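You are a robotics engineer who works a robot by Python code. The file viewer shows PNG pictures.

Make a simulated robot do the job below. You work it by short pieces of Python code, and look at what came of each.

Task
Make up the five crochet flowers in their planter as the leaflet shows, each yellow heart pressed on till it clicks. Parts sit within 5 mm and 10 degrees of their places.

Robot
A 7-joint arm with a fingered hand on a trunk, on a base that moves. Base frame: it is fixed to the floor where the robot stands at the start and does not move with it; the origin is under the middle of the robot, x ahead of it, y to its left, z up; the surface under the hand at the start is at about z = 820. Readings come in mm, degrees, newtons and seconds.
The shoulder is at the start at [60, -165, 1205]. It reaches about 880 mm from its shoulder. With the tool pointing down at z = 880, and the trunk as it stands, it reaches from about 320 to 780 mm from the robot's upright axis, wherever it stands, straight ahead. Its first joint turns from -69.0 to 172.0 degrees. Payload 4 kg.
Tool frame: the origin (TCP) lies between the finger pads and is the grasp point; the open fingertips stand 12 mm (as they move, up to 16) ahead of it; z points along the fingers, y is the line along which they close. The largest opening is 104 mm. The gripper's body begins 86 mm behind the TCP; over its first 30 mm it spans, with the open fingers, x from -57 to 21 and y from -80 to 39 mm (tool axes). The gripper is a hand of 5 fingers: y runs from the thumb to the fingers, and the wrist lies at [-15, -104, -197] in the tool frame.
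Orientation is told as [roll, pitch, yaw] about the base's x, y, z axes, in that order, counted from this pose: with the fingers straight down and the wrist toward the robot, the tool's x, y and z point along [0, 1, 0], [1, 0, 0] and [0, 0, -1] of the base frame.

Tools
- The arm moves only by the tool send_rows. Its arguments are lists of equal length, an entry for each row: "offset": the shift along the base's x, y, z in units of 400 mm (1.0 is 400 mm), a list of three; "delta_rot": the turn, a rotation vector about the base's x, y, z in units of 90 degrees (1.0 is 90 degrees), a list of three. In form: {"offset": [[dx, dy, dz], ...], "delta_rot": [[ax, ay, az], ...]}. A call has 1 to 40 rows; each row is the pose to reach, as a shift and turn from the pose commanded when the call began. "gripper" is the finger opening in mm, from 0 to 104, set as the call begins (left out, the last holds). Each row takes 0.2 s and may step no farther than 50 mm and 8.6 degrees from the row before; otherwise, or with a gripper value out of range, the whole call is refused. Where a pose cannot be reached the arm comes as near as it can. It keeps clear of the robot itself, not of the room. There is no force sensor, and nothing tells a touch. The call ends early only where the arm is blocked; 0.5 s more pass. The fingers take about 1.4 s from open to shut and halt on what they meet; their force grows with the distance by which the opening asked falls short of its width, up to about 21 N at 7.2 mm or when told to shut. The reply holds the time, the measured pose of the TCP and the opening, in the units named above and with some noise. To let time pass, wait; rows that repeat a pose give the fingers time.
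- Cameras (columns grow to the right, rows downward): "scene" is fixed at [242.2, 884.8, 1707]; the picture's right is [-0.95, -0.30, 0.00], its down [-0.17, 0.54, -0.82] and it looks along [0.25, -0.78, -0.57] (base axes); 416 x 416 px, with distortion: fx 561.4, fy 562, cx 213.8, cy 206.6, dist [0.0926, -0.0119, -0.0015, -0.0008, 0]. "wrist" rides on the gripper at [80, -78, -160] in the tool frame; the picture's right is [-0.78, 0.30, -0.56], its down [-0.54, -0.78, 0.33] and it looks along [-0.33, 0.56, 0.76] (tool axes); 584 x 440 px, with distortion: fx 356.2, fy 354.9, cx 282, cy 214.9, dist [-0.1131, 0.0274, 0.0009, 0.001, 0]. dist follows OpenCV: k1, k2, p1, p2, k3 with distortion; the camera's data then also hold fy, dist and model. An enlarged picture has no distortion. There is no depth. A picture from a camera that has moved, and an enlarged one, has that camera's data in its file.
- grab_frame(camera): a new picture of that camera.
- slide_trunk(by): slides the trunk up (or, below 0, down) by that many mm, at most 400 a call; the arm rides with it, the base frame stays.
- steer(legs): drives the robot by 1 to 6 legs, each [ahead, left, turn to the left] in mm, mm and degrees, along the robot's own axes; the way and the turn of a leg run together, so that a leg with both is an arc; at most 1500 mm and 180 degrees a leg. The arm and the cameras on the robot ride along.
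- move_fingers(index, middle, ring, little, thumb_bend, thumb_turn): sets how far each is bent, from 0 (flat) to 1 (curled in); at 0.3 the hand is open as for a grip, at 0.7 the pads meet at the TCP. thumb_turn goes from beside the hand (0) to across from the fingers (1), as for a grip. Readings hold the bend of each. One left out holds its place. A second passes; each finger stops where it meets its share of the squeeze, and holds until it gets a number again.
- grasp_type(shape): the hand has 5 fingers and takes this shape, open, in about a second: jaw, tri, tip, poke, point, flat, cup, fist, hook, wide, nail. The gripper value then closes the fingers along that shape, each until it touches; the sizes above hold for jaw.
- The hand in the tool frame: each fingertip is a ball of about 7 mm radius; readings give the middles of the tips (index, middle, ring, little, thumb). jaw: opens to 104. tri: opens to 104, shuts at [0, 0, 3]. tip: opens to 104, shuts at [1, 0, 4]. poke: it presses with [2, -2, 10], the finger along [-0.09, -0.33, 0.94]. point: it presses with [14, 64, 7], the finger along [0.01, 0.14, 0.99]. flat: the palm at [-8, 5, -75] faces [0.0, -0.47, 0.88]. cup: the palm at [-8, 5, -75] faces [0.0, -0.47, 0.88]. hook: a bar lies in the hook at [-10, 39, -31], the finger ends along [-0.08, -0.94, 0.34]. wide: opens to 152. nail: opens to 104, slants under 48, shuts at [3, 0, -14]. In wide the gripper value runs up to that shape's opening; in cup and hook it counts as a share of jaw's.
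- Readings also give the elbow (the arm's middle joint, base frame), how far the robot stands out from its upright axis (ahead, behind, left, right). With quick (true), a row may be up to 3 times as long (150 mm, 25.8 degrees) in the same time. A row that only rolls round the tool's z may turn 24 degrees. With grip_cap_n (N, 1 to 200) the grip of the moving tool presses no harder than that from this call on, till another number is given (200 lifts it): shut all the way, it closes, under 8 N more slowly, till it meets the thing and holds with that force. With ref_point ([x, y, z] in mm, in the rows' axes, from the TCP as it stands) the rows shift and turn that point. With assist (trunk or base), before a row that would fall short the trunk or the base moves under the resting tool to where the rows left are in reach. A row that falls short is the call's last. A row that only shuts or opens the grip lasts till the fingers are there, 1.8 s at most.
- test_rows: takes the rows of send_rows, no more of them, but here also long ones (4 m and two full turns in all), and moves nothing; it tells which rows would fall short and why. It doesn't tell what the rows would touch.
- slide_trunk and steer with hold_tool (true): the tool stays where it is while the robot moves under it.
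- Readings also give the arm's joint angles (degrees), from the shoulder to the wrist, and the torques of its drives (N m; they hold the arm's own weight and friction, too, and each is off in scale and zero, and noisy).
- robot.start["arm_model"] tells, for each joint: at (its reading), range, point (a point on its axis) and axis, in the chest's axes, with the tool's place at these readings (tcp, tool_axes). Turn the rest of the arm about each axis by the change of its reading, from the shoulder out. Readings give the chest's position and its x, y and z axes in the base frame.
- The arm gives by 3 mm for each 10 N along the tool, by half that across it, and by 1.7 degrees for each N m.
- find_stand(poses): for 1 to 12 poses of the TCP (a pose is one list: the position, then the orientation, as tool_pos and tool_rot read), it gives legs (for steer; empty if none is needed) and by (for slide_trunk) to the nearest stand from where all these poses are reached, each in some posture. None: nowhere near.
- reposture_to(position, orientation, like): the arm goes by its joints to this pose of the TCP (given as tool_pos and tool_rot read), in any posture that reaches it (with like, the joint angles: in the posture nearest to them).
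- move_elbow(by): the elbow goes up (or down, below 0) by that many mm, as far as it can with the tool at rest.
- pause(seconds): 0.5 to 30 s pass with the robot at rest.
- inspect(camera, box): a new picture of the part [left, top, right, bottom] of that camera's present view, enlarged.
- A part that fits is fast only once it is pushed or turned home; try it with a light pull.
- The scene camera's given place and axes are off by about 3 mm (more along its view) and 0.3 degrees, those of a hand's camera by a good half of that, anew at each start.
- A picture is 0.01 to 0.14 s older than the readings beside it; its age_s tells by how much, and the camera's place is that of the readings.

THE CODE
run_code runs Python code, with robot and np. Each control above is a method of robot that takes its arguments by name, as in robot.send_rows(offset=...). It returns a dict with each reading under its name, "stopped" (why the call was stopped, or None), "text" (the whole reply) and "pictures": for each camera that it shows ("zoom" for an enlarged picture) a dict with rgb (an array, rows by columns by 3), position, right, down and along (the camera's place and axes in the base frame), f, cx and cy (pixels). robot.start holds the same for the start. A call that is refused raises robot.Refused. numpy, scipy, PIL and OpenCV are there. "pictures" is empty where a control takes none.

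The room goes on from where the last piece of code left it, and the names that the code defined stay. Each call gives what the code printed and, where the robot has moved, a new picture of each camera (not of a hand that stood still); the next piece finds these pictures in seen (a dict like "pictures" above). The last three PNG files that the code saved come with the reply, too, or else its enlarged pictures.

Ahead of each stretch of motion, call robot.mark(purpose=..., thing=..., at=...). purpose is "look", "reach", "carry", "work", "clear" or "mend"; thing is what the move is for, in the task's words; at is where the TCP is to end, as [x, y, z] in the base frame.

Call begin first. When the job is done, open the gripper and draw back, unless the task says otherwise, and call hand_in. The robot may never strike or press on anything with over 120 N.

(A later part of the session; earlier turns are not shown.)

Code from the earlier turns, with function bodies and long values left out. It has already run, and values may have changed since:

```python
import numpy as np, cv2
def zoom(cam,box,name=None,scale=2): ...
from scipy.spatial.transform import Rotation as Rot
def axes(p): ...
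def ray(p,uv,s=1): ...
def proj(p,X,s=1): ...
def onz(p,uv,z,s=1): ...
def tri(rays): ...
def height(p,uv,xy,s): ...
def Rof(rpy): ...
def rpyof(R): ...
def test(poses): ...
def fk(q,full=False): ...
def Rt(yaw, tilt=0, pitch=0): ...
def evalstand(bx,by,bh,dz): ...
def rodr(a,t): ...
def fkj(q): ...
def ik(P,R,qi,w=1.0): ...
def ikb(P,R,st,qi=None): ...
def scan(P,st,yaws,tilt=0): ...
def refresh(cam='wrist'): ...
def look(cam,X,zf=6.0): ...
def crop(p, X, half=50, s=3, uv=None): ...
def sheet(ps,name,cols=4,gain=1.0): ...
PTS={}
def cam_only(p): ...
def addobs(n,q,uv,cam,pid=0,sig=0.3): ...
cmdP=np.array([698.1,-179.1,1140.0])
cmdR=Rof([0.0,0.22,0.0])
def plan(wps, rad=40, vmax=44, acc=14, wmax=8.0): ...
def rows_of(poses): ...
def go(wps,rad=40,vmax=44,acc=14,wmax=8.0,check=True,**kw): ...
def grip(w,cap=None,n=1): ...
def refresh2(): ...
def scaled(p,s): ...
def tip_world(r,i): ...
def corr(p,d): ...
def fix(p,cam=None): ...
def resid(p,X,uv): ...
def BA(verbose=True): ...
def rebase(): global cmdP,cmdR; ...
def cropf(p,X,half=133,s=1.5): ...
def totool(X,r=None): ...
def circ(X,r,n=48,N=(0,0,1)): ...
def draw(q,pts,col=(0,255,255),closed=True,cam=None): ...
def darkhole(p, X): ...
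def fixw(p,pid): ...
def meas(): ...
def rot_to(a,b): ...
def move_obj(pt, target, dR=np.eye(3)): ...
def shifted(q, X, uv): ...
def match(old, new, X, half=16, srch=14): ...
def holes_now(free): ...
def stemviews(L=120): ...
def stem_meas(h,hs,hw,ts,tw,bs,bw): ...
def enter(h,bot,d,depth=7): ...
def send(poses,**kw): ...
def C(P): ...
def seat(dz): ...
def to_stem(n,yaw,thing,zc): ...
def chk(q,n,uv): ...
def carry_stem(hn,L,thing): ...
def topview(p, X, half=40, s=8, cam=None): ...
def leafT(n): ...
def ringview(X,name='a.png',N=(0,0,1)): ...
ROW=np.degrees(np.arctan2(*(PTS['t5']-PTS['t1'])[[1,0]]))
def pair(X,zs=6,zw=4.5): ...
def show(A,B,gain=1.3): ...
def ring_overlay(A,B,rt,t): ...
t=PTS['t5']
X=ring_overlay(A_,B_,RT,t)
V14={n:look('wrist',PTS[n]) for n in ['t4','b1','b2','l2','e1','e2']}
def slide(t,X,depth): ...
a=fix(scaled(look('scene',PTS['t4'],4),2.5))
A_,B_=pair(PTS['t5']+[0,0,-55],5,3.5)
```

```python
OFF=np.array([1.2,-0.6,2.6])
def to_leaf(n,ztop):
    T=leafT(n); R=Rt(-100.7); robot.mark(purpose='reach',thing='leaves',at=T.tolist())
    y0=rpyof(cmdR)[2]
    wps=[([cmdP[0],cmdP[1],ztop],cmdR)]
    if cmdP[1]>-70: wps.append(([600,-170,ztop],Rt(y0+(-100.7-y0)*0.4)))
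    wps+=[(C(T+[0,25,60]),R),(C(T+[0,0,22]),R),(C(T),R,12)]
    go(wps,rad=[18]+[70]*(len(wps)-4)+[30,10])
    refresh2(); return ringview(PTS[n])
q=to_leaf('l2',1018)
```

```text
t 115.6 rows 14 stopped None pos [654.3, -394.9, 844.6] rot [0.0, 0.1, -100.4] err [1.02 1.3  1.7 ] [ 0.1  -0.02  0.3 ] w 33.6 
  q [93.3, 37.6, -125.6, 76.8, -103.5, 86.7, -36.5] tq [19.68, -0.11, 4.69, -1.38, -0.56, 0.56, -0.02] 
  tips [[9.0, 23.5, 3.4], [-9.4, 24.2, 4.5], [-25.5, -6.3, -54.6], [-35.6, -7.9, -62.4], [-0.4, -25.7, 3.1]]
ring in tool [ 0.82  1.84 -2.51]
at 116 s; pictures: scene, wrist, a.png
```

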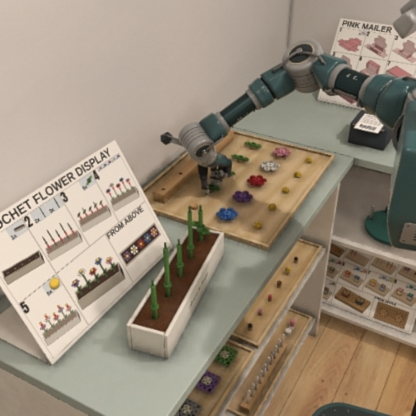

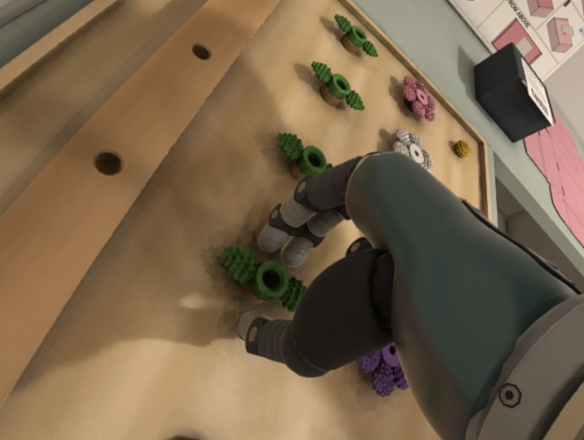

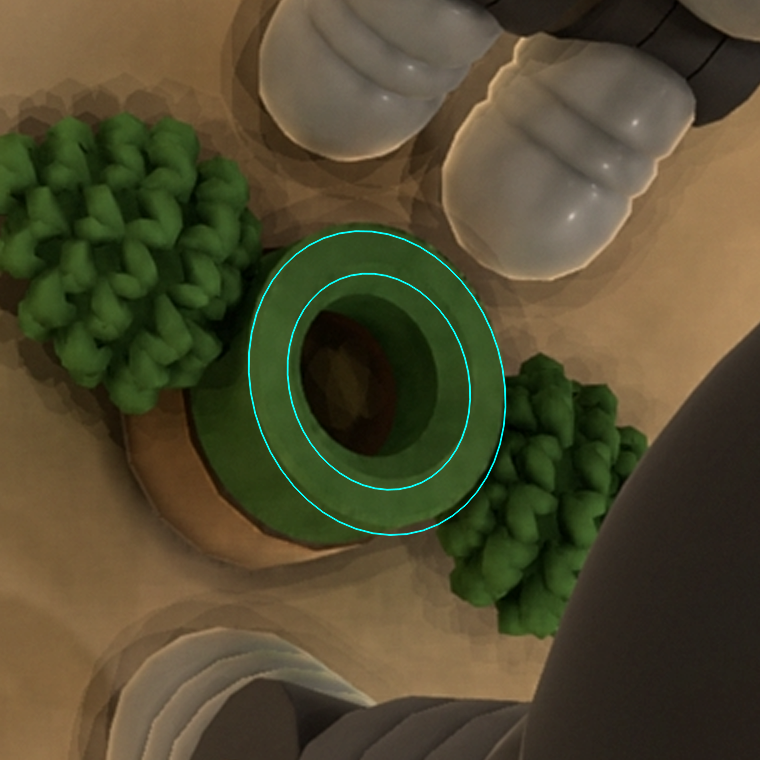

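```python
def carry_leaf(ln,tn,yaw,via):
    zt=totool(PTS[ln])[2]; grip(0,cap=6)
    rt=np.array([-0.4,0,zt]); t=PTS[tn]; R=Rt(yaw); T=t+[0,0,16]-R@[rt[0],rt[1],0]
    robot.mark(purpose='carry',thing='leaves',at=(t-[0,0,60]).tolist())
    go([(cmdP+[0,0,45],cmdR)]+via+[(C(T+[0,0,max(12,1052-T[2])]),R),(C(T),R)],rad=[25]+[70]*len(via)+[15])
    refresh2(); A,B=pair(t+[0,0,10]); X=ring_overlay(A,B,rt,t); show(A,B); return X,A,B
X,A_,B_=carry_leaf('l2','t4',ROW+50-90,[([625,-220,1050],Rt(-118))])
```

```text
t 117.1 rows 1 stopped None pos [653.8, -396.0, 846.4] rot [0.1, 0.1, -100.5] err [0.52 0.2  3.5 ] [ 0.08 -0.12  0.2 ] w 15.2 
  q [93.4, 37.6, -125.6, 76.8, -103.5, 86.7, -36.5] tq [19.04, -1.13, 5.07, -0.91, -0.27, 0.25, -0.08] 
  tips [[9.4, 13.2, 4.3], [-8.7, 13.8, 3.5], [-24.2, -6.5, -60.0], [-36.0, -8.6, -65.9], [0.1, -16.7, 3.6]]
t 120.4 rows 14 stopped None pos [589.0, -39.8, 1042.2] rot [-0.2, 0.1, -131.1] err [1.7  0.39 2.16] [0.21 0.08 0.39] w 12.8 
  q [109.3, -1.4, -115.9, 65.4, -54.4, 112.2, 10.2] tq [20.78, 2.24, 4.54, -2.72, -0.03, 0.77, -0.01] 
  tips [[9.2, 12.3, 5.5], [-8.4, 13.3, 3.4], [-25.4, -5.1, -65.2], [-36.8, -6.0, -69.1], [0.1, -16.7, 3.6]]
ring top [ 588.7   -39.55 1044.71] tip [ 588.2   -40.52 1026.64] diff [ 0.5   0.98 18.07]
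at 120 s; pictures: scene, wrist, a.png
```

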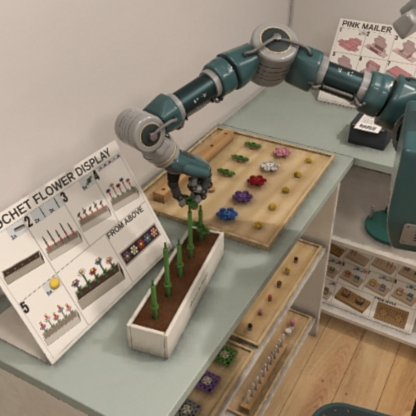

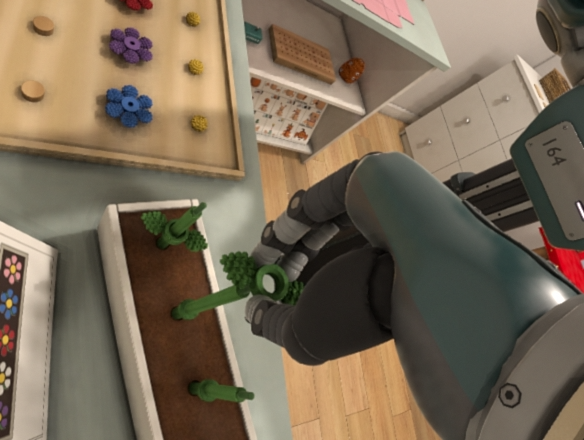

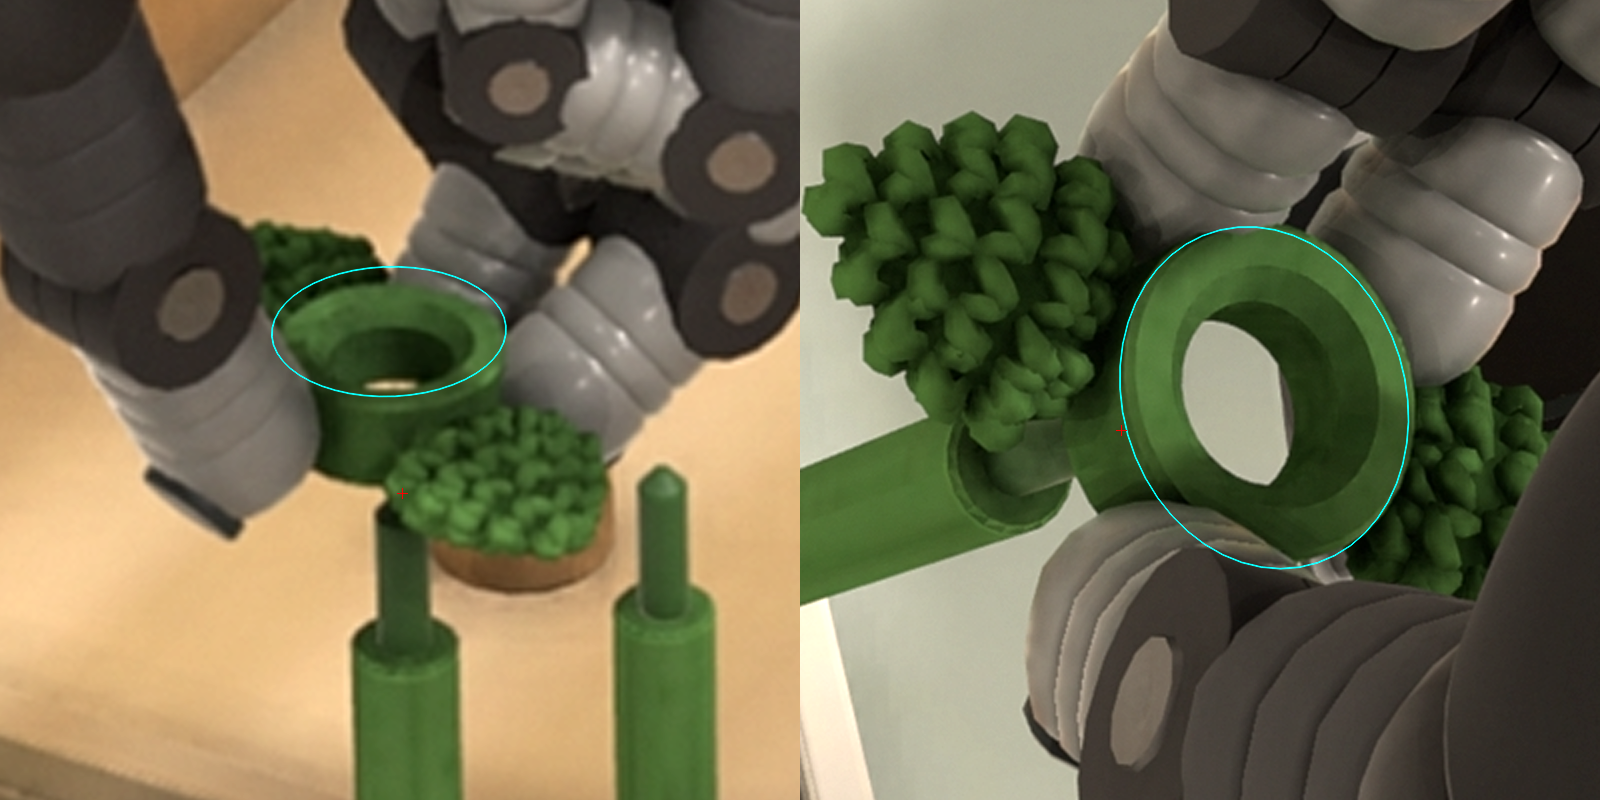

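```python
t=PTS['t4']; slide(t,X,64)
a=fix(scaled(look('scene',t-[0,0,30],4),2.5))
for dz in (0,10,20): draw(a,t+[0,0,dz],(255,0,0))
sheet([a],'a.png',gain=1.4)
```

```text
t 122.8 rows 9 stopped None pos [587.7, -43.1, 964.4] rot [-0.4, 0.4, -131.1] err [ 0.9  -1.94  3.91] [0.56 0.04 0.4 ] w 13.1 
  q [102.0, -1.5, -118.7, 66.2, -58.8, 105.3, 11.0] tq [20.45, 1.18, 4.97, -2.36, 0.01, 0.68, -0.05] 
  tips [[9.2, 12.3, 5.5], [-8.1, 12.0, 2.6], [-25.2, -4.0, -64.7], [-36.8, -6.0, -69.1], [0.7, -15.8, 3.3]]
at 123 s; pictures: scene, wrist, a.png
```

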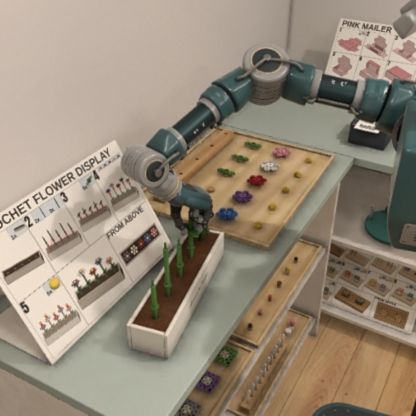

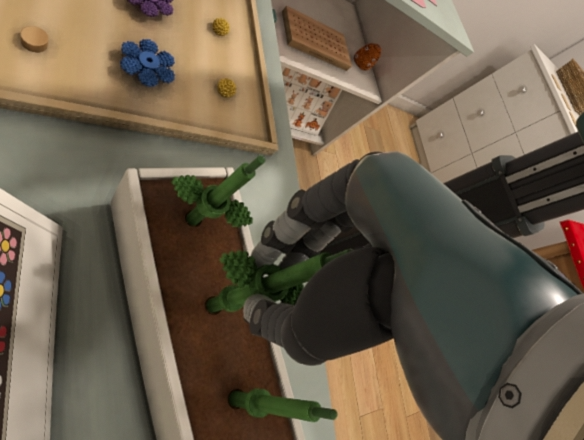

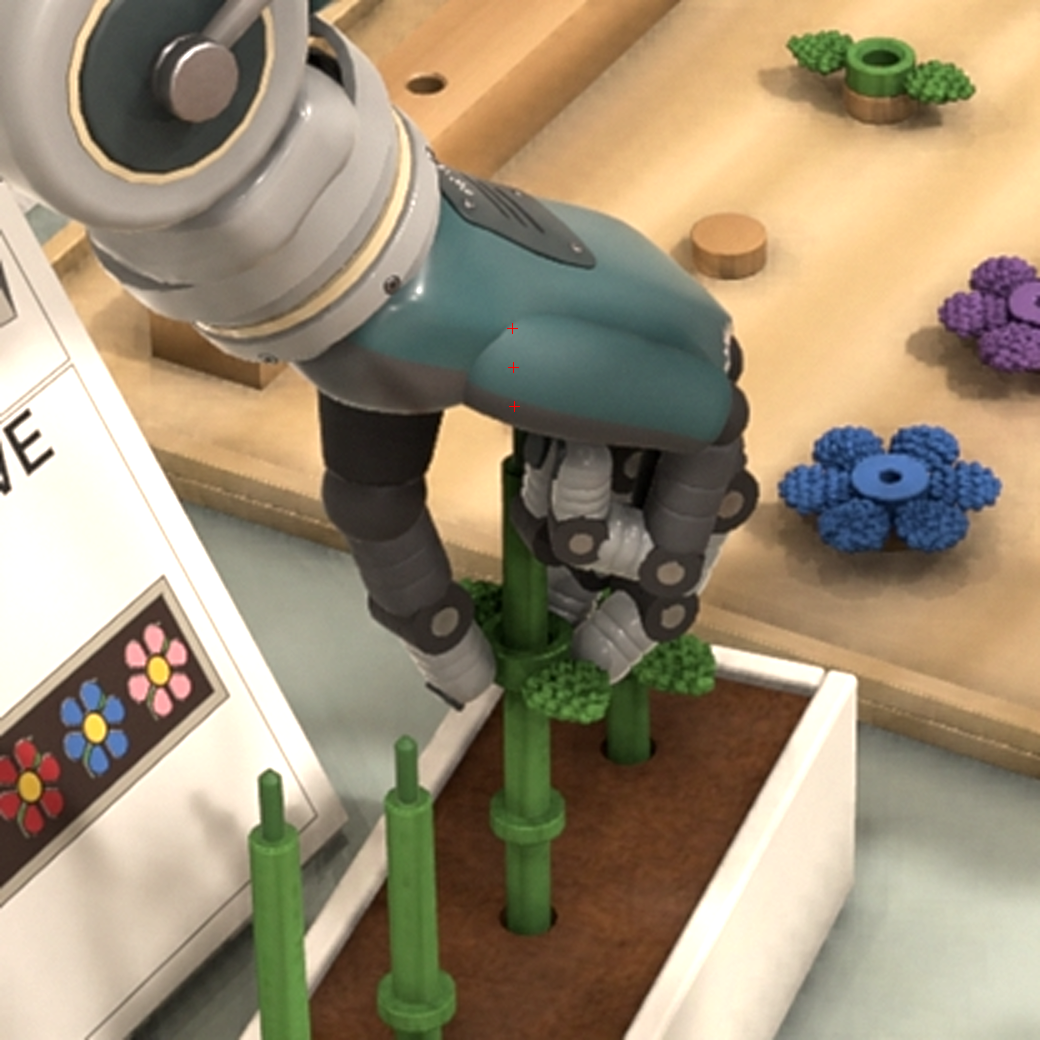

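```python
def release_leaf(tn):
    robot.mark(purpose='clear',thing='leaves',at=[cmdP[0],cmdP[1],1050.])
    grip(34); refresh2()
    X=PTS[tn].copy(); X[2]=PTS['t5'][2]-62
    a=look('scene',X,5); b=look('wrist',X,3)
    sheet([topview(b,X,40,7),topview(a,X,40,7),scaled(a,1.35)],'b.png',gain=1.3)
release_leaf('t4')
```

```text
t 124.5 rows 1 stopped None pos [587.8, -43.0, 964.4] rot [-0.4, 0.4, -131.1] err [ 1.   -1.84  3.91] [0.56 0.04 0.4 ] w 34.6 
  q [102.0, -1.5, -118.7, 66.2, -58.8, 105.3, 11.0] tq [20.49, 1.75, 4.79, -2.15, 0.07, 0.72, -0.04] 
  tips [[8.8, 24.1, 3.8], [-7.7, 24.3, 4.1], [-25.0, -5.5, -57.2], [-36.7, -7.1, -63.1], [0.3, -25.7, 3.2]]
at 125 s; pictures: scene, wrist, b.png
```

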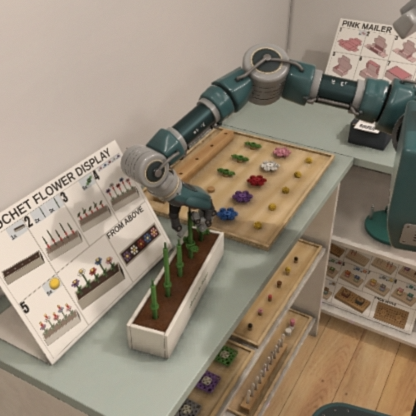

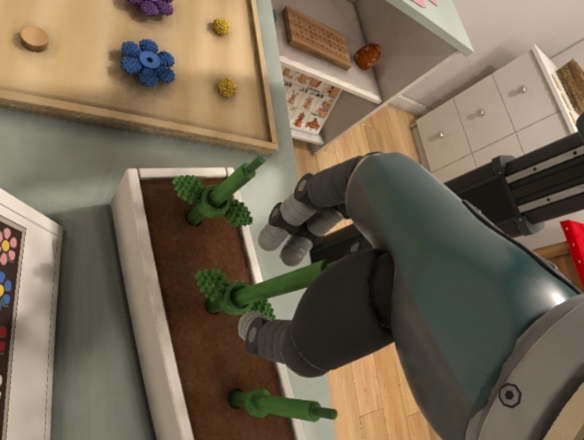

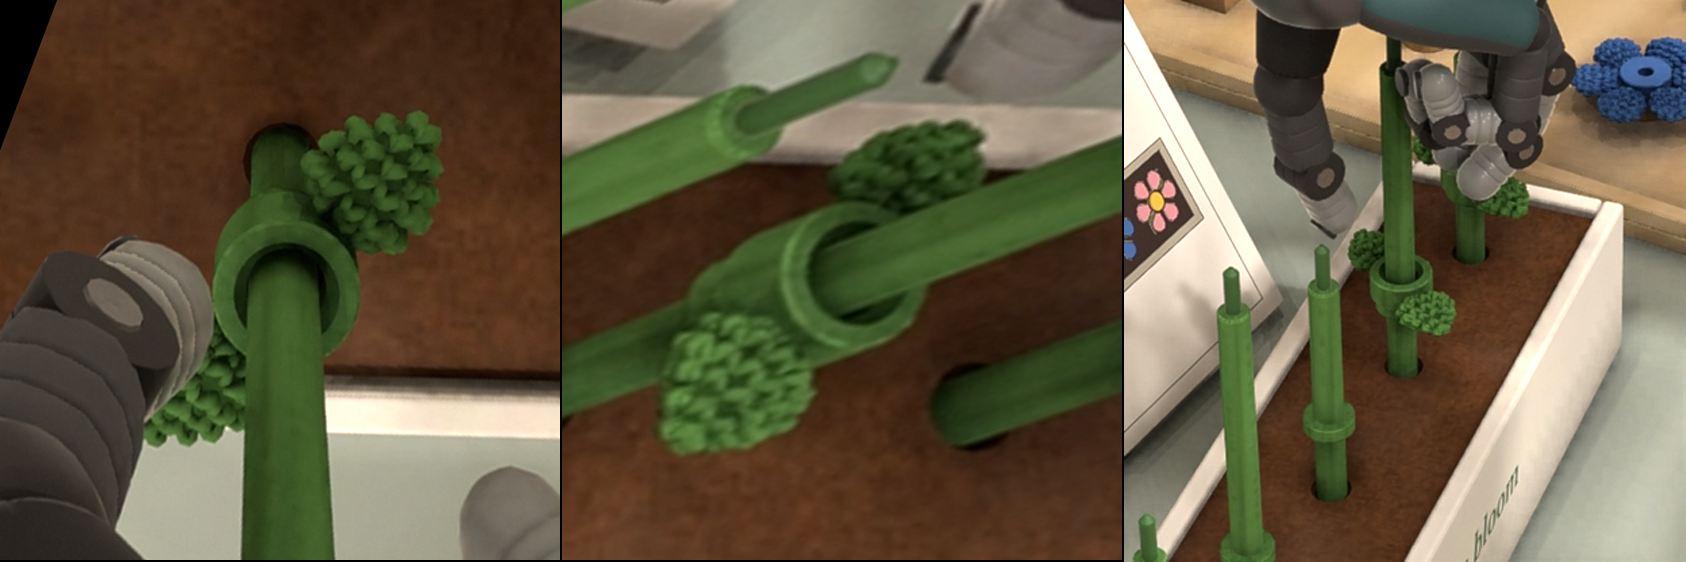

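```python
t=PTS['t3']
print(test([(cmdP+[0,0,85],cmdR),(t+[0,0,40],cmdR),(t+[0,0,-50],cmdR)])['text'][:400])
q=to_leaf('l3',1052)
```

```text
every row is in reach
fingertips at the last pose, as now bent (base frame): [[582.0, 1.0, 935.0], [569.0, 12.0, 935.0], [576.0, 46.0, 996.0], [568.0, 54.0, 1002.0], [608.0, 44.0, 936.0]]
t 128.8 rows 17 stopped None pos [639.1, -493.2, 845.6] rot [-0.2, 0.1, -100.4] err [ 3.18 -3.72  2.7 ] [0.13 0.18 0.3 ] w 34.6 
  q [92.8, 48.7, -124.2, 76.1, -109.4, 83.5, -45.7] tq [17.64, -0.69, 5.13, -1.33, -0.57, 0.58, -0.03] 
  tips [[8.8, 24.1, 3.8], [-7.7, 24.3, 4.1], [-25.2, -6.8, -55.4], [-36.8, -8.2, -62.3], [0.3, -25.7, 3.2]]
ring in tool [-2.22 -2.71 -1.48]
at 129 s; pictures: scene, wrist, a.png
```

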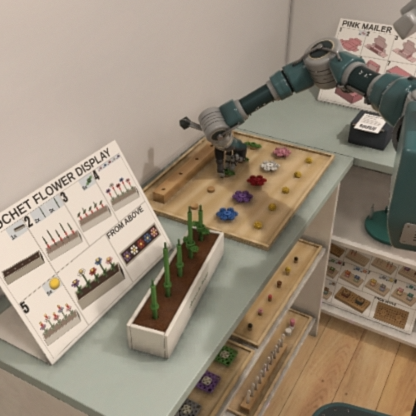

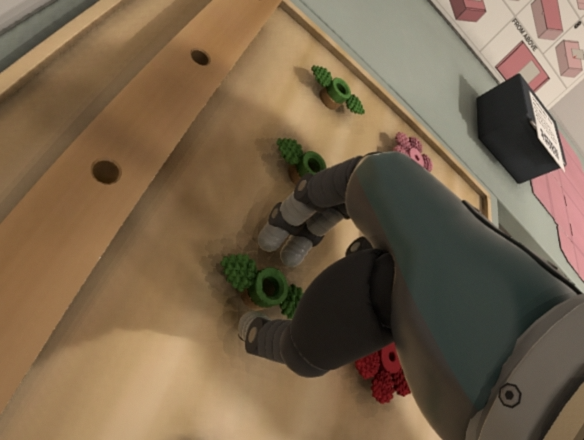

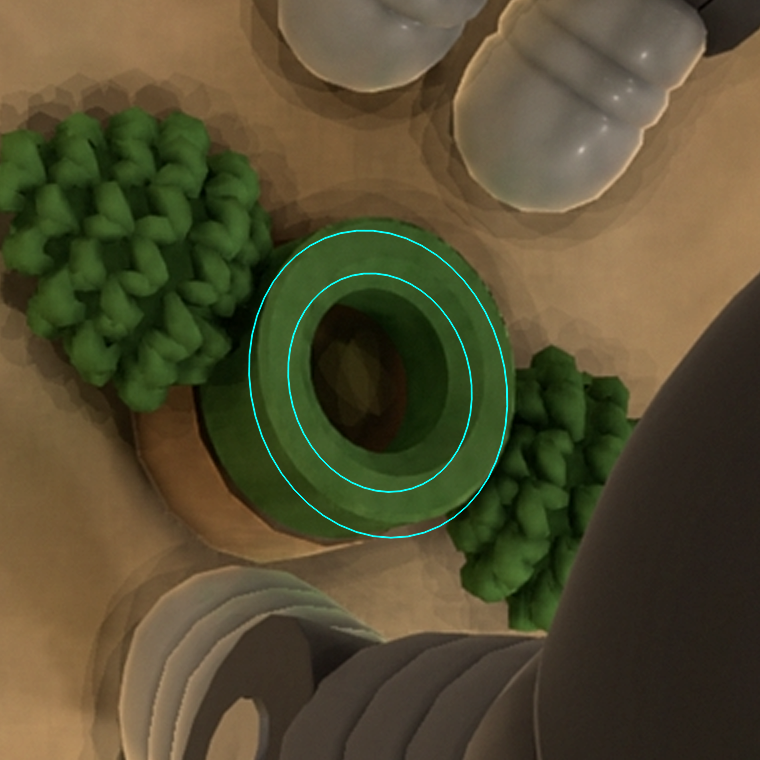

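```python
addobs('l3',q,(386,371),'wrist',15,0.2)
X,A_,B_=carry_leaf('l3','t3',ROW+50-90,[([615,-220,1055],Rt(-115))])
P,R=meas(); sheet([topview(look('wrist',X,3),X-[0,0,3],40,7)],'b.png',gain=1.3)
```

```text
t 130.1 rows 1 stopped None pos [636.7, -492.5, 846.5] rot [-0.2, 0.1, -100.4] err [ 0.78 -3.02  3.6 ] [0.13 0.18 0.3 ] w 13.9 
  q [92.9, 48.8, -124.2, 76.4, -109.5, 83.6, -45.6] tq [17.88, 0.1, 4.86, -0.94, -0.57, 0.47, -0.06] 
  tips [[8.8, 10.6, 4.0], [-8.9, 13.6, 3.5], [-25.2, -6.8, -55.4], [-36.8, -8.2, -62.3], [0.5, -18.5, 2.6]]
t 134.3 rows 18 stopped None pos [590.1, 26.7, 999.4] rot [0.0, 0.2, -130.9] err [ 1.43  0.5  -0.66] [ 0.15 -0.13  0.59] w 12.9 
  q [100.3, -12.0, -111.5, 51.5, -60.5, 114.7, 10.9] tq [20.95, 2.59, 4.04, -2.41, 0.07, 0.7, -0.12] 
  tips [[9.1, 9.1, 3.7], [-7.9, 12.9, 3.2], [-25.7, -5.3, -63.6], [-35.3, -6.2, -69.0], [0.7, -16.9, 2.8]]
ring top [ 589.79   26.96 1000.88] tip [589.57  25.86 986.66] diff [ 0.23  1.1  14.22]
at 134 s; pictures: scene, wrist, a.png, b.png
```

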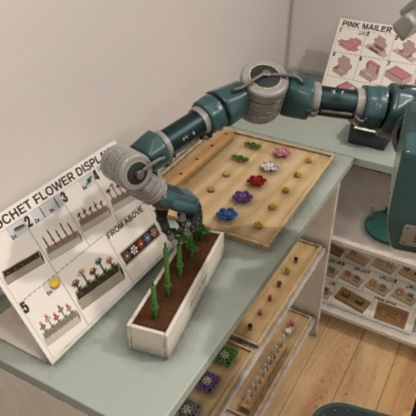

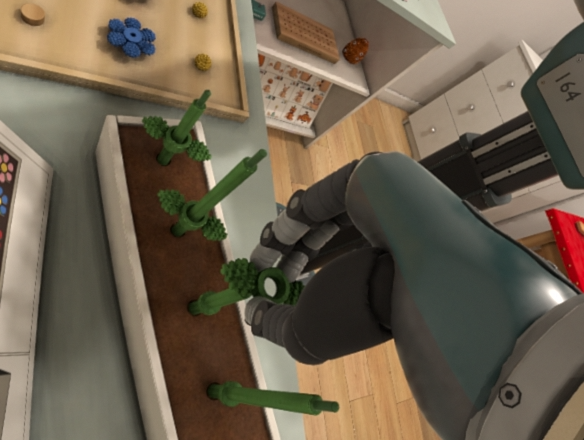

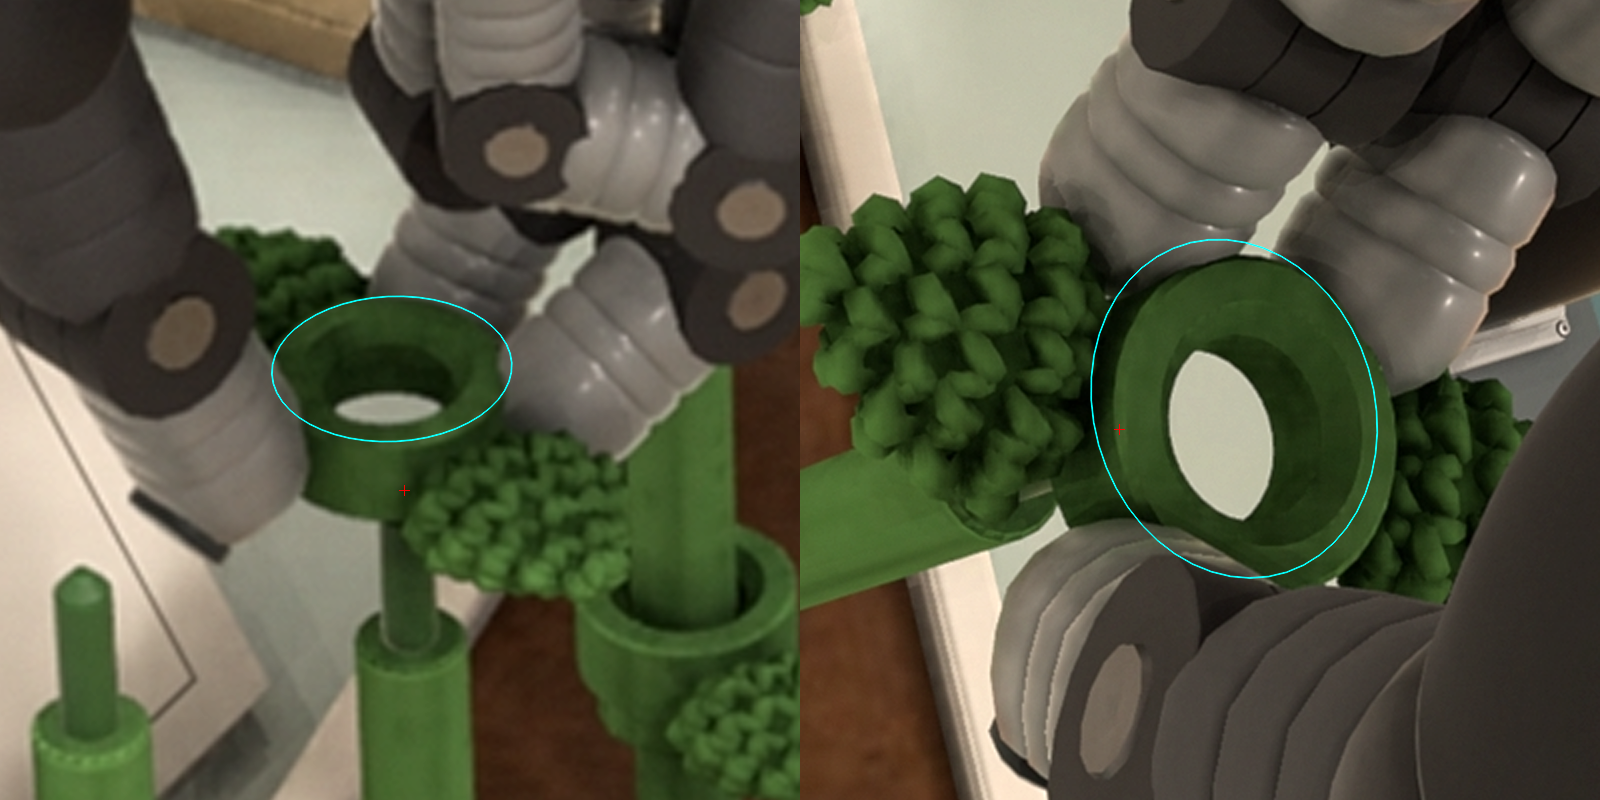

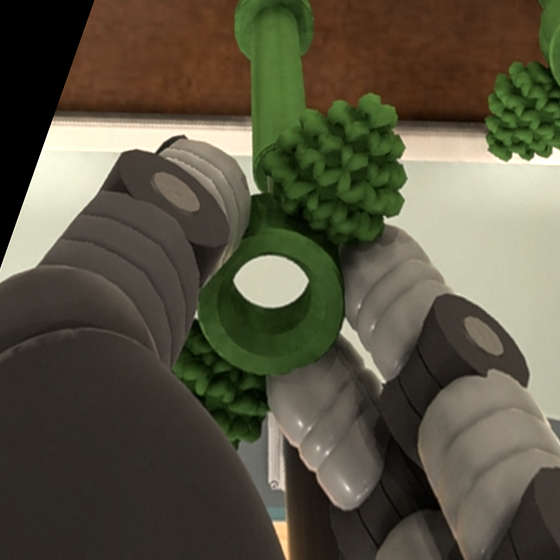

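```python
P,R=meas()
Xr,e=tri([ray(A_,(390,372)),ray(B_,(1254-800,423))]); print(Xr,e,totool(Xr),Xr-PTS['t3'])
a=look('scene',Xr,6); b=look('wrist',Xr,3)
sheet([topview(a,Xr-[0,0,3],40,8),topview(b,Xr-[0,0,3],40,8)],'b.png',gain=1.4)
for dy in (-5,-8,-10):
    Rn=Rot.from_euler('z',dy,degrees=True).as_matrix()@cmdR
    print(dy,test([(cmdP+[0,0,-20],cmdR),(cmdP+[0,0,-62],Rn)])['text'][:200])
```

```text
[ 589.41   28.29 1001.5 ] [0.0, 0.0] [-1.56 -0.75 -2.09] [-0.16  2.43 14.83]
-5 every row is in reach
fingertips at the last pose, as now bent (base frame): [[589.0, 12.0, 936.0], [575.0, 22.0, 937.0], [576.0, 47.0, 1003.0], [570.0, 56.0, 1009.0], [602.0, 37.0, 937.0]]
-8 every row is in reach
fingertips at the last pose, as now bent (base frame): [[589.0, 12.0, 936.0], [575.0, 23.0, 937.0], [578.0, 47.0, 1003.0], [572.0, 57.0, 1009.0], [603.0, 36.0, 937.0]]
-10 every row is in reach
fingertips at the last pose, as now bent (base frame): [[588.0, 12.0, 936.0], [575.0, 23.0, 937.0], [578.0, 48.0, 1003.0], [573.0, 58.0, 1009.0], [603.0, 36.0, 937.0]]
at 134 s; pictures: scene, wrist, b.png
```

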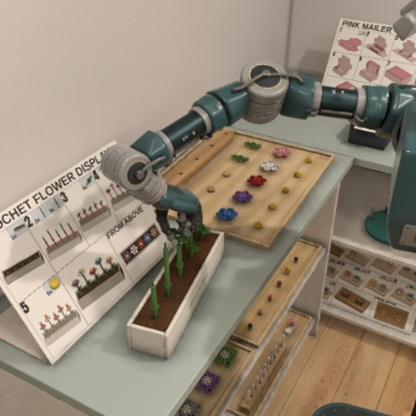

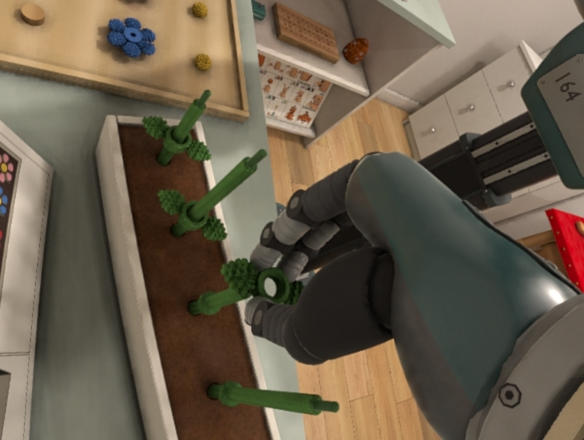

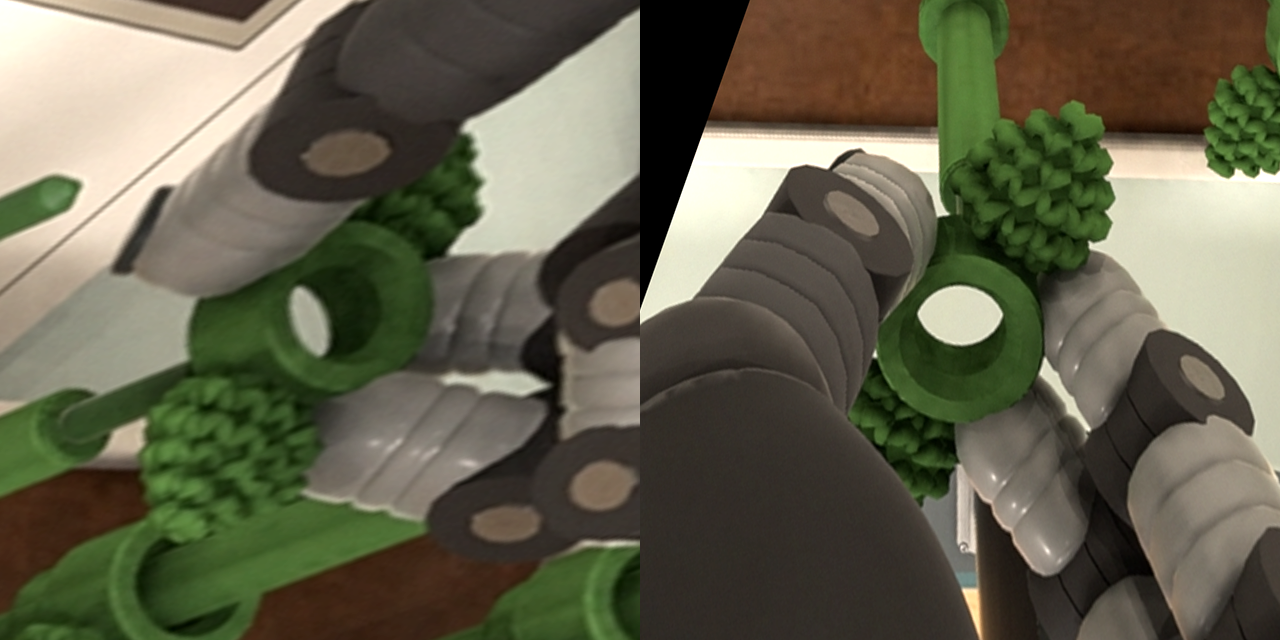

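```python
def slide2(t,X,depth,dyaw=0):
    Rz=Rot.from_euler('z',dyaw,degrees=True).as_matrix(); P,R=meas(); h=X[2]-P[2]
    w=[]
    for zz,dR,v in ((7,np.eye(3),8),(-16,np.eye(3),8),(-depth,Rz,14)):
        Pn,Rn=move_obj(X,t+[0,0,zz+h],dR); w.append((Pn,Rn,v))
    go(w,rad=3,acc=8); refresh2()
slide2(PTS['t3'],Xr,49,-7.5)
release_leaf('t3')
```

```text
t 136.4 rows 8 stopped None pos [590.7, 22.3, 940.2] rot [0.0, 0.1, -138.5] err [ 2.08 -1.39  1.87] [ 0.07 -0.08  0.49] w 12.9 
  q [88.7, -10.4, -102.8, 48.3, -71.6, 115.0, 18.2] tq [21.35, 0.57, 4.3, -0.77, 0.23, 0.73, -0.11] 
  tips [[9.1, 9.1, 3.7], [-7.9, 12.9, 3.2], [-25.7, -5.3, -63.6], [-35.3, -6.2, -69.0], [0.7, -16.9, 2.8]]
t 138.5 rows 1 stopped None pos [590.8, 22.2, 940.4] rot [0.0, 0.1, -138.5] err [ 2.18 -1.49  2.07] [ 0.07 -0.08  0.49] w 33.5 
  q [88.8, -10.4, -102.8, 48.3, -71.6, 115.0, 18.2] tq [20.62, 0.06, 4.68, -0.74, 0.19, 0.7, -0.06] 
  tips [[8.9, 23.8, 4.0], [-8.1, 23.8, 4.4], [-24.5, -7.3, -55.5], [-35.7, -7.7, -61.9], [0.0, -24.6, 3.1]]
at 139 s; pictures: scene, wrist, b.png
```

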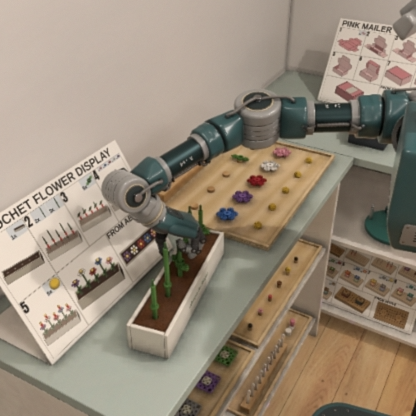

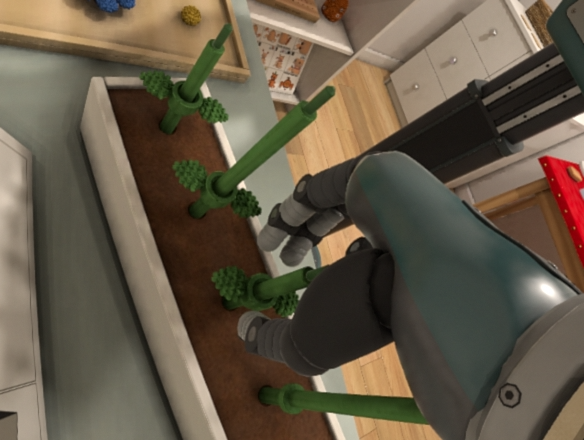

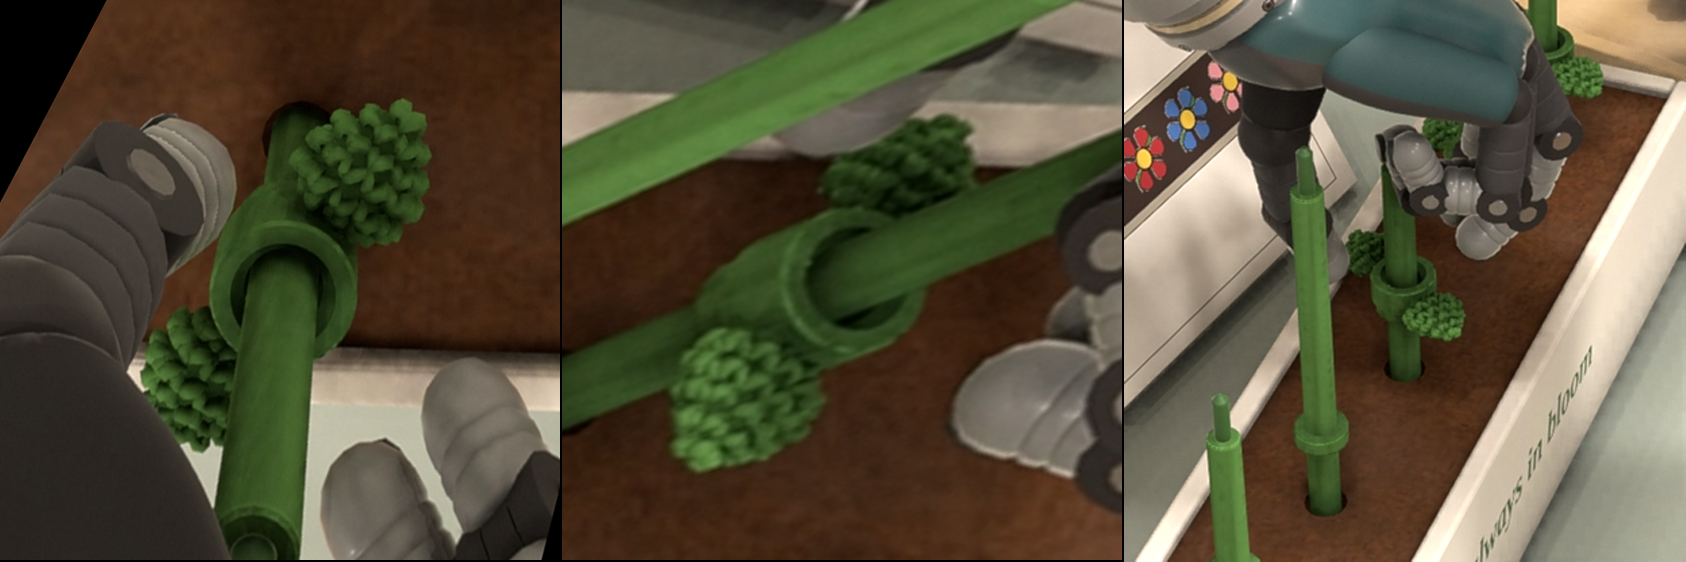

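```python
def to_leaf(n,ztop,ytop=None):
    T=leafT(n); R=Rt(-100.7); robot.mark(purpose='reach',thing='leaves',at=T.tolist())
    y0=rpyof(cmdR)[2] if ytop is None else ytop
    wps=[([cmdP[0],cmdP[1],ztop],Rt(y0))]
    wps.append(([600,-190,ztop],Rt(y0+(-100.7-y0)*0.45)))
    wps+=[(C(T+[0,25,60]),R),(C(T+[0,0,22]),R),(C(T),R,12)]
    go(wps,rad=[15,70,30,10])
    refresh2(); return ringview(PTS[n])
OFF=np.array([1.7,-1.3,2.4])
q=to_leaf('l4',1052,-128)
```

```text
t 143.3 rows 21 stopped None pos [621.7, -582.6, 846.0] rot [-0.1, 0.0, -100.4] err [ 3.52 -0.45  2.9 ] [0.02 0.1  0.3 ] w 33.5 
  q [90.4, 56.6, -121.0, 70.7, -113.6, 79.1, -56.0] tq [17.24, 0.58, 4.61, -1.03, -0.71, 0.4, 0.01] 
  tips [[8.9, 23.8, 4.0], [-8.1, 23.8, 4.4], [-25.5, -7.6, -56.0], [-35.7, -7.7, -61.9], [0.0, -24.6, 3.1]]
ring in tool [-1.34  1.16 -1.1 ]
at 143 s; pictures: scene, wrist, a.png
```

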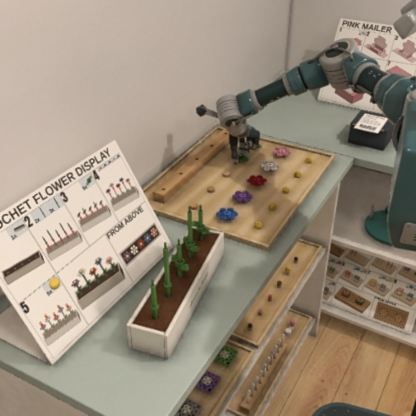

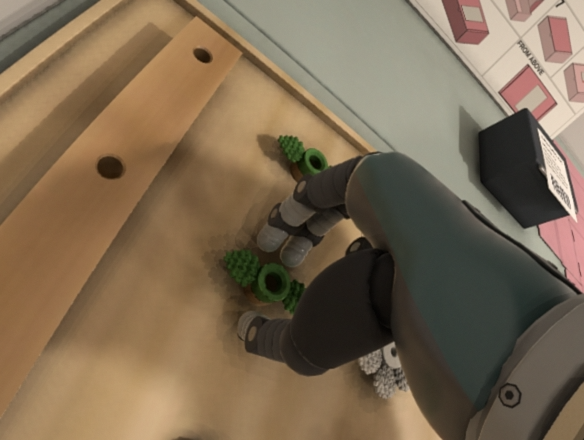

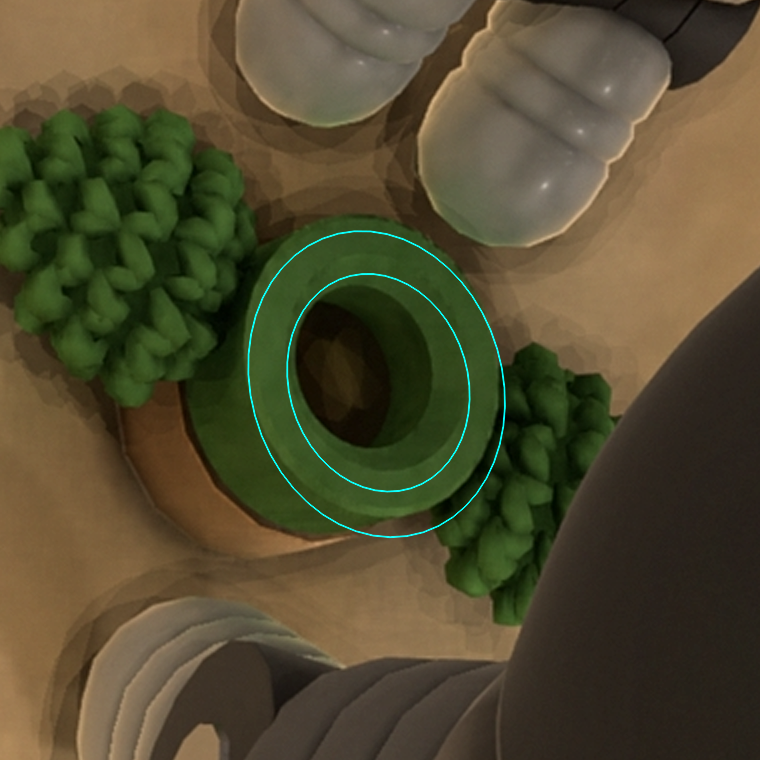

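```python
addobs('l4',q,(371,366),'wrist',16,0.2)
OFF=np.array([1.0,-0.8,2.4])
X,A_,B_=carry_leaf('l4','t2',ROW+50+90,[([600,-380,1020],Rt(-52)),([590,-130,1060],Rt(3))])
sheet([topview(look('scene',X,6),X-[0,0,3],40,8),topview(look('wrist',X,3),X-[0,0,3],40,8)],'b.png',gain=1.4)
```

```text
t 145.5 rows 1 stopped None pos [621.7, -581.9, 845.3] rot [-0.1, 0.0, -100.5] err [3.52 0.25 2.2 ] [0.02 0.1  0.2 ] w 13.8 
  q [90.5, 56.6, -121.0, 70.9, -113.6, 79.3, -55.8] tq [16.64, -0.22, 4.82, -1.37, -0.61, 0.3, -0.03] 
  tips [[9.5, 12.9, 3.2], [-9.2, 15.1, 4.1], [-25.1, -5.7, -65.3], [-37.1, -5.5, -69.3], [0.2, -13.8, 2.6]]
t 150.6 rows 23 stopped None pos [591.4, 89.8, 1041.9] rot [0.0, 0.5, 48.8] err [ 0.97 -2.47  1.64] [-0.38  0.33  0.29] w 13.3 
  q [104.0, 15.4, -100.5, 98.9, -101.7, 52.1, -137.6] tq [18.75, 1.66, 7.03, -1.26, -0.57, -0.61, -0.03] 
  tips [[9.5, 12.9, 3.2], [-9.2, 15.1, 4.1], [-25.5, -4.4, -66.0], [-37.4, -6.2, -71.5], [0.2, -13.8, 2.6]]
ring top [ 591.71   89.54 1043.  ] tip [ 591.73   91.2  1026.66] diff [-0.02 -1.66 16.34]
at 151 s; pictures: scene, wrist, a.png, b.png
```

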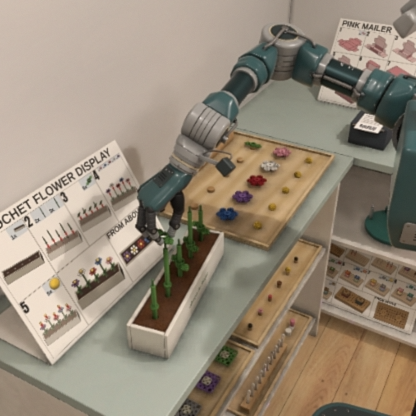

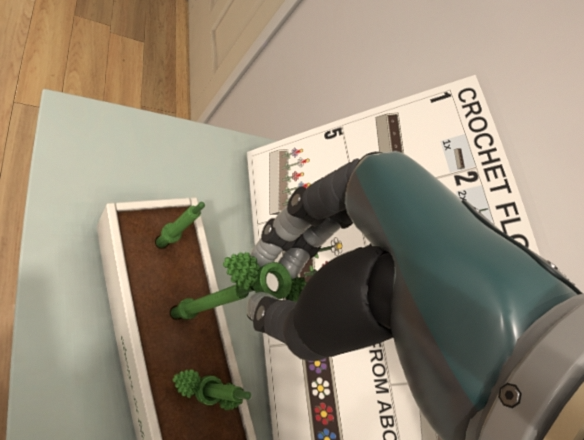

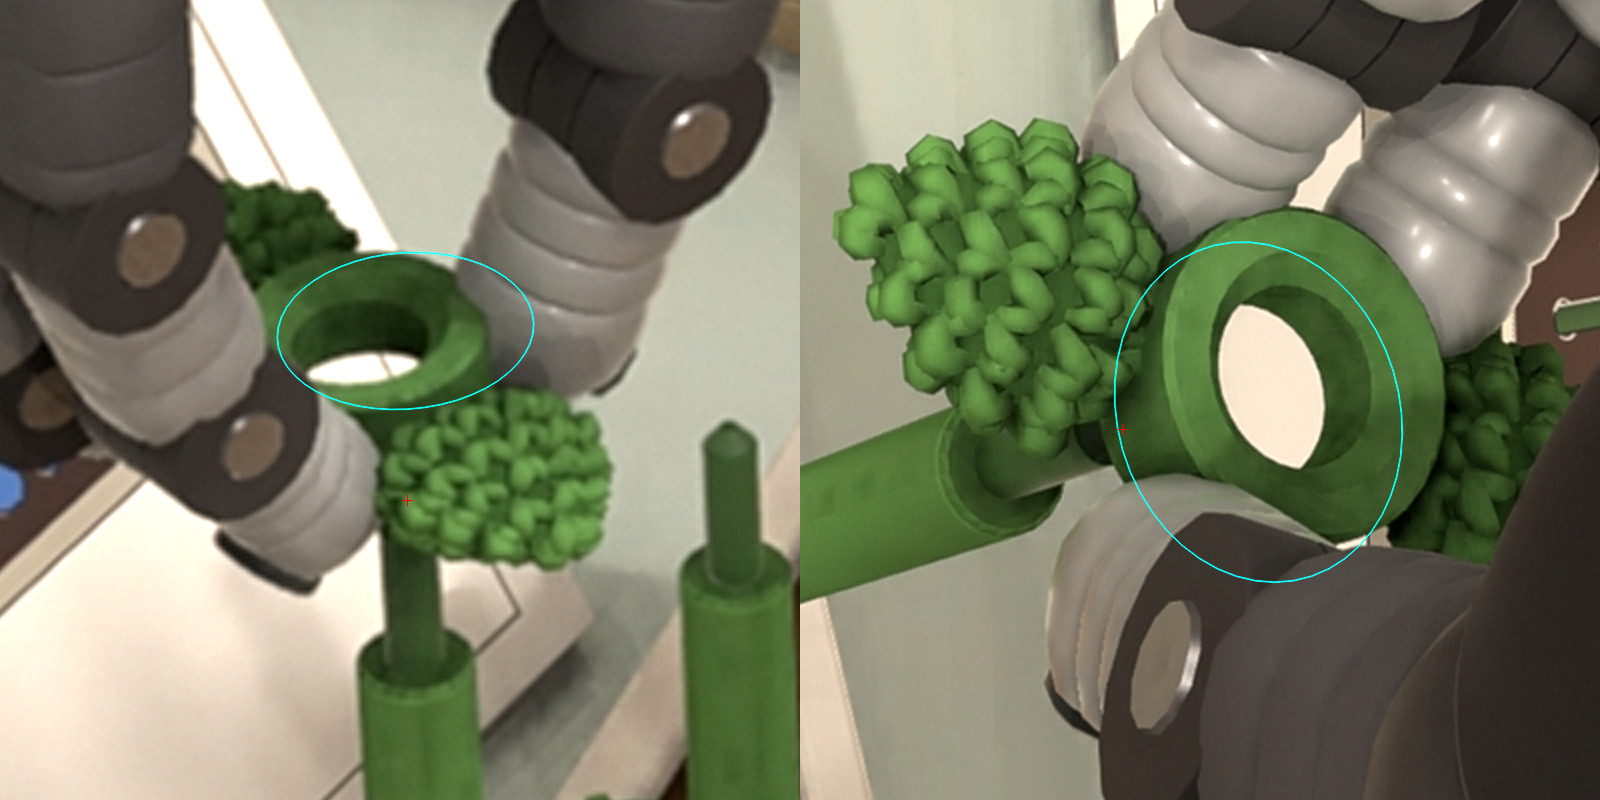

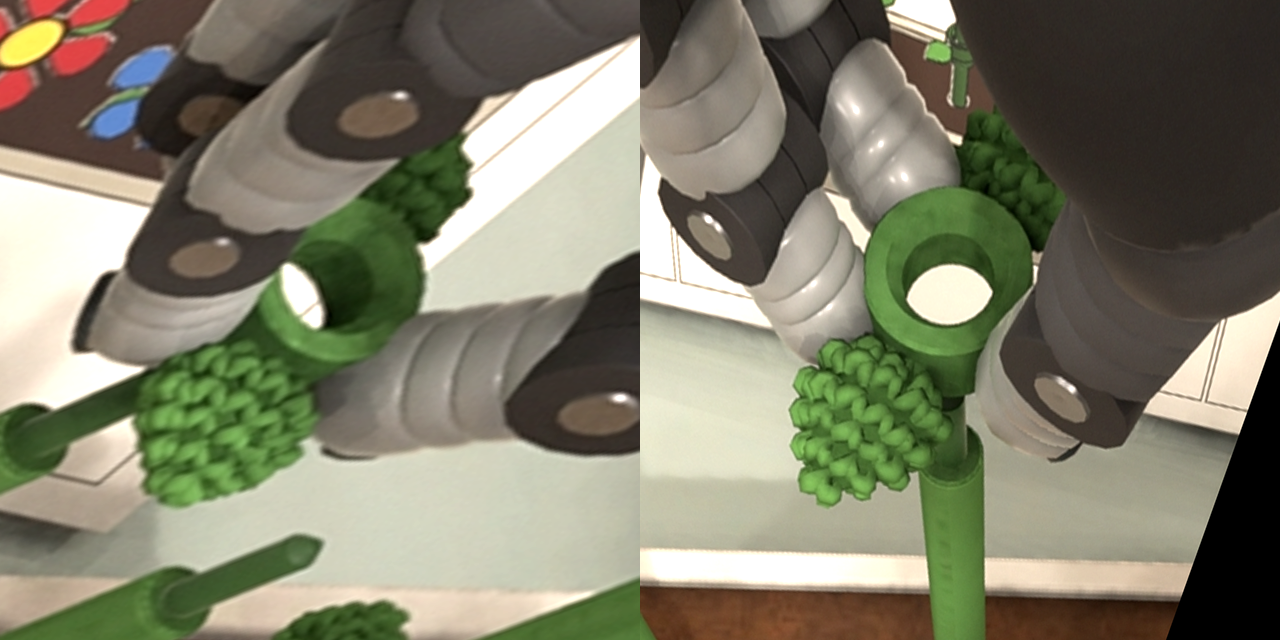

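```python
Xr,e=tri([ray(A_,(360,325)),ray(B_,(505,373))]); print(Xr,e,totool(Xr),Xr-PTS['t2'])
assert max(e)<0.7
slide2(PTS['t2'],Xr,63,-2)
release_leaf('t2')
```

```text
[ 595.07   90.87 1043.67] [0.01, 0.01] [-2.06  3.21 -1.8 ] [ 3.35 -0.34 17.01]
t 153.0 rows 9 stopped None pos [588.6, 93.4, 966.0] rot [0.2, 0.2, 46.8] err [1.55 0.67 3.98] [-0.01  0.28  0.29] w 13.0 
  q [98.0, 13.9, -106.1, 99.6, -113.7, 47.9, -128.3] tq [19.63, 1.5, 7.22, -0.86, -0.49, -0.6, -0.07] 
  tips [[9.5, 12.9, 3.2], [-9.2, 15.0, 2.9], [-25.5, -4.4, -66.0], [-37.4, -6.2, -71.5], [0.2, -13.8, 2.6]]
t 154.7 rows 1 stopped None pos [588.6, 93.3, 966.2] rot [0.2, 0.2, 46.8] err [1.55 0.57 4.18] [-0.01  0.28  0.29] w 33.1 
  q [98.0, 13.9, -106.1, 99.6, -113.7, 47.9, -128.3] tq [18.76, 1.14, 7.05, -0.75, -0.48, -0.45, -0.01] 
  tips [[8.4, 24.3, 4.4], [-8.3, 22.7, 3.5], [-24.7, -7.2, -55.9], [-36.5, -8.2, -62.3], [-1.0, -25.3, 3.4]]
at 155 s; pictures: scene, wrist, b.png
```

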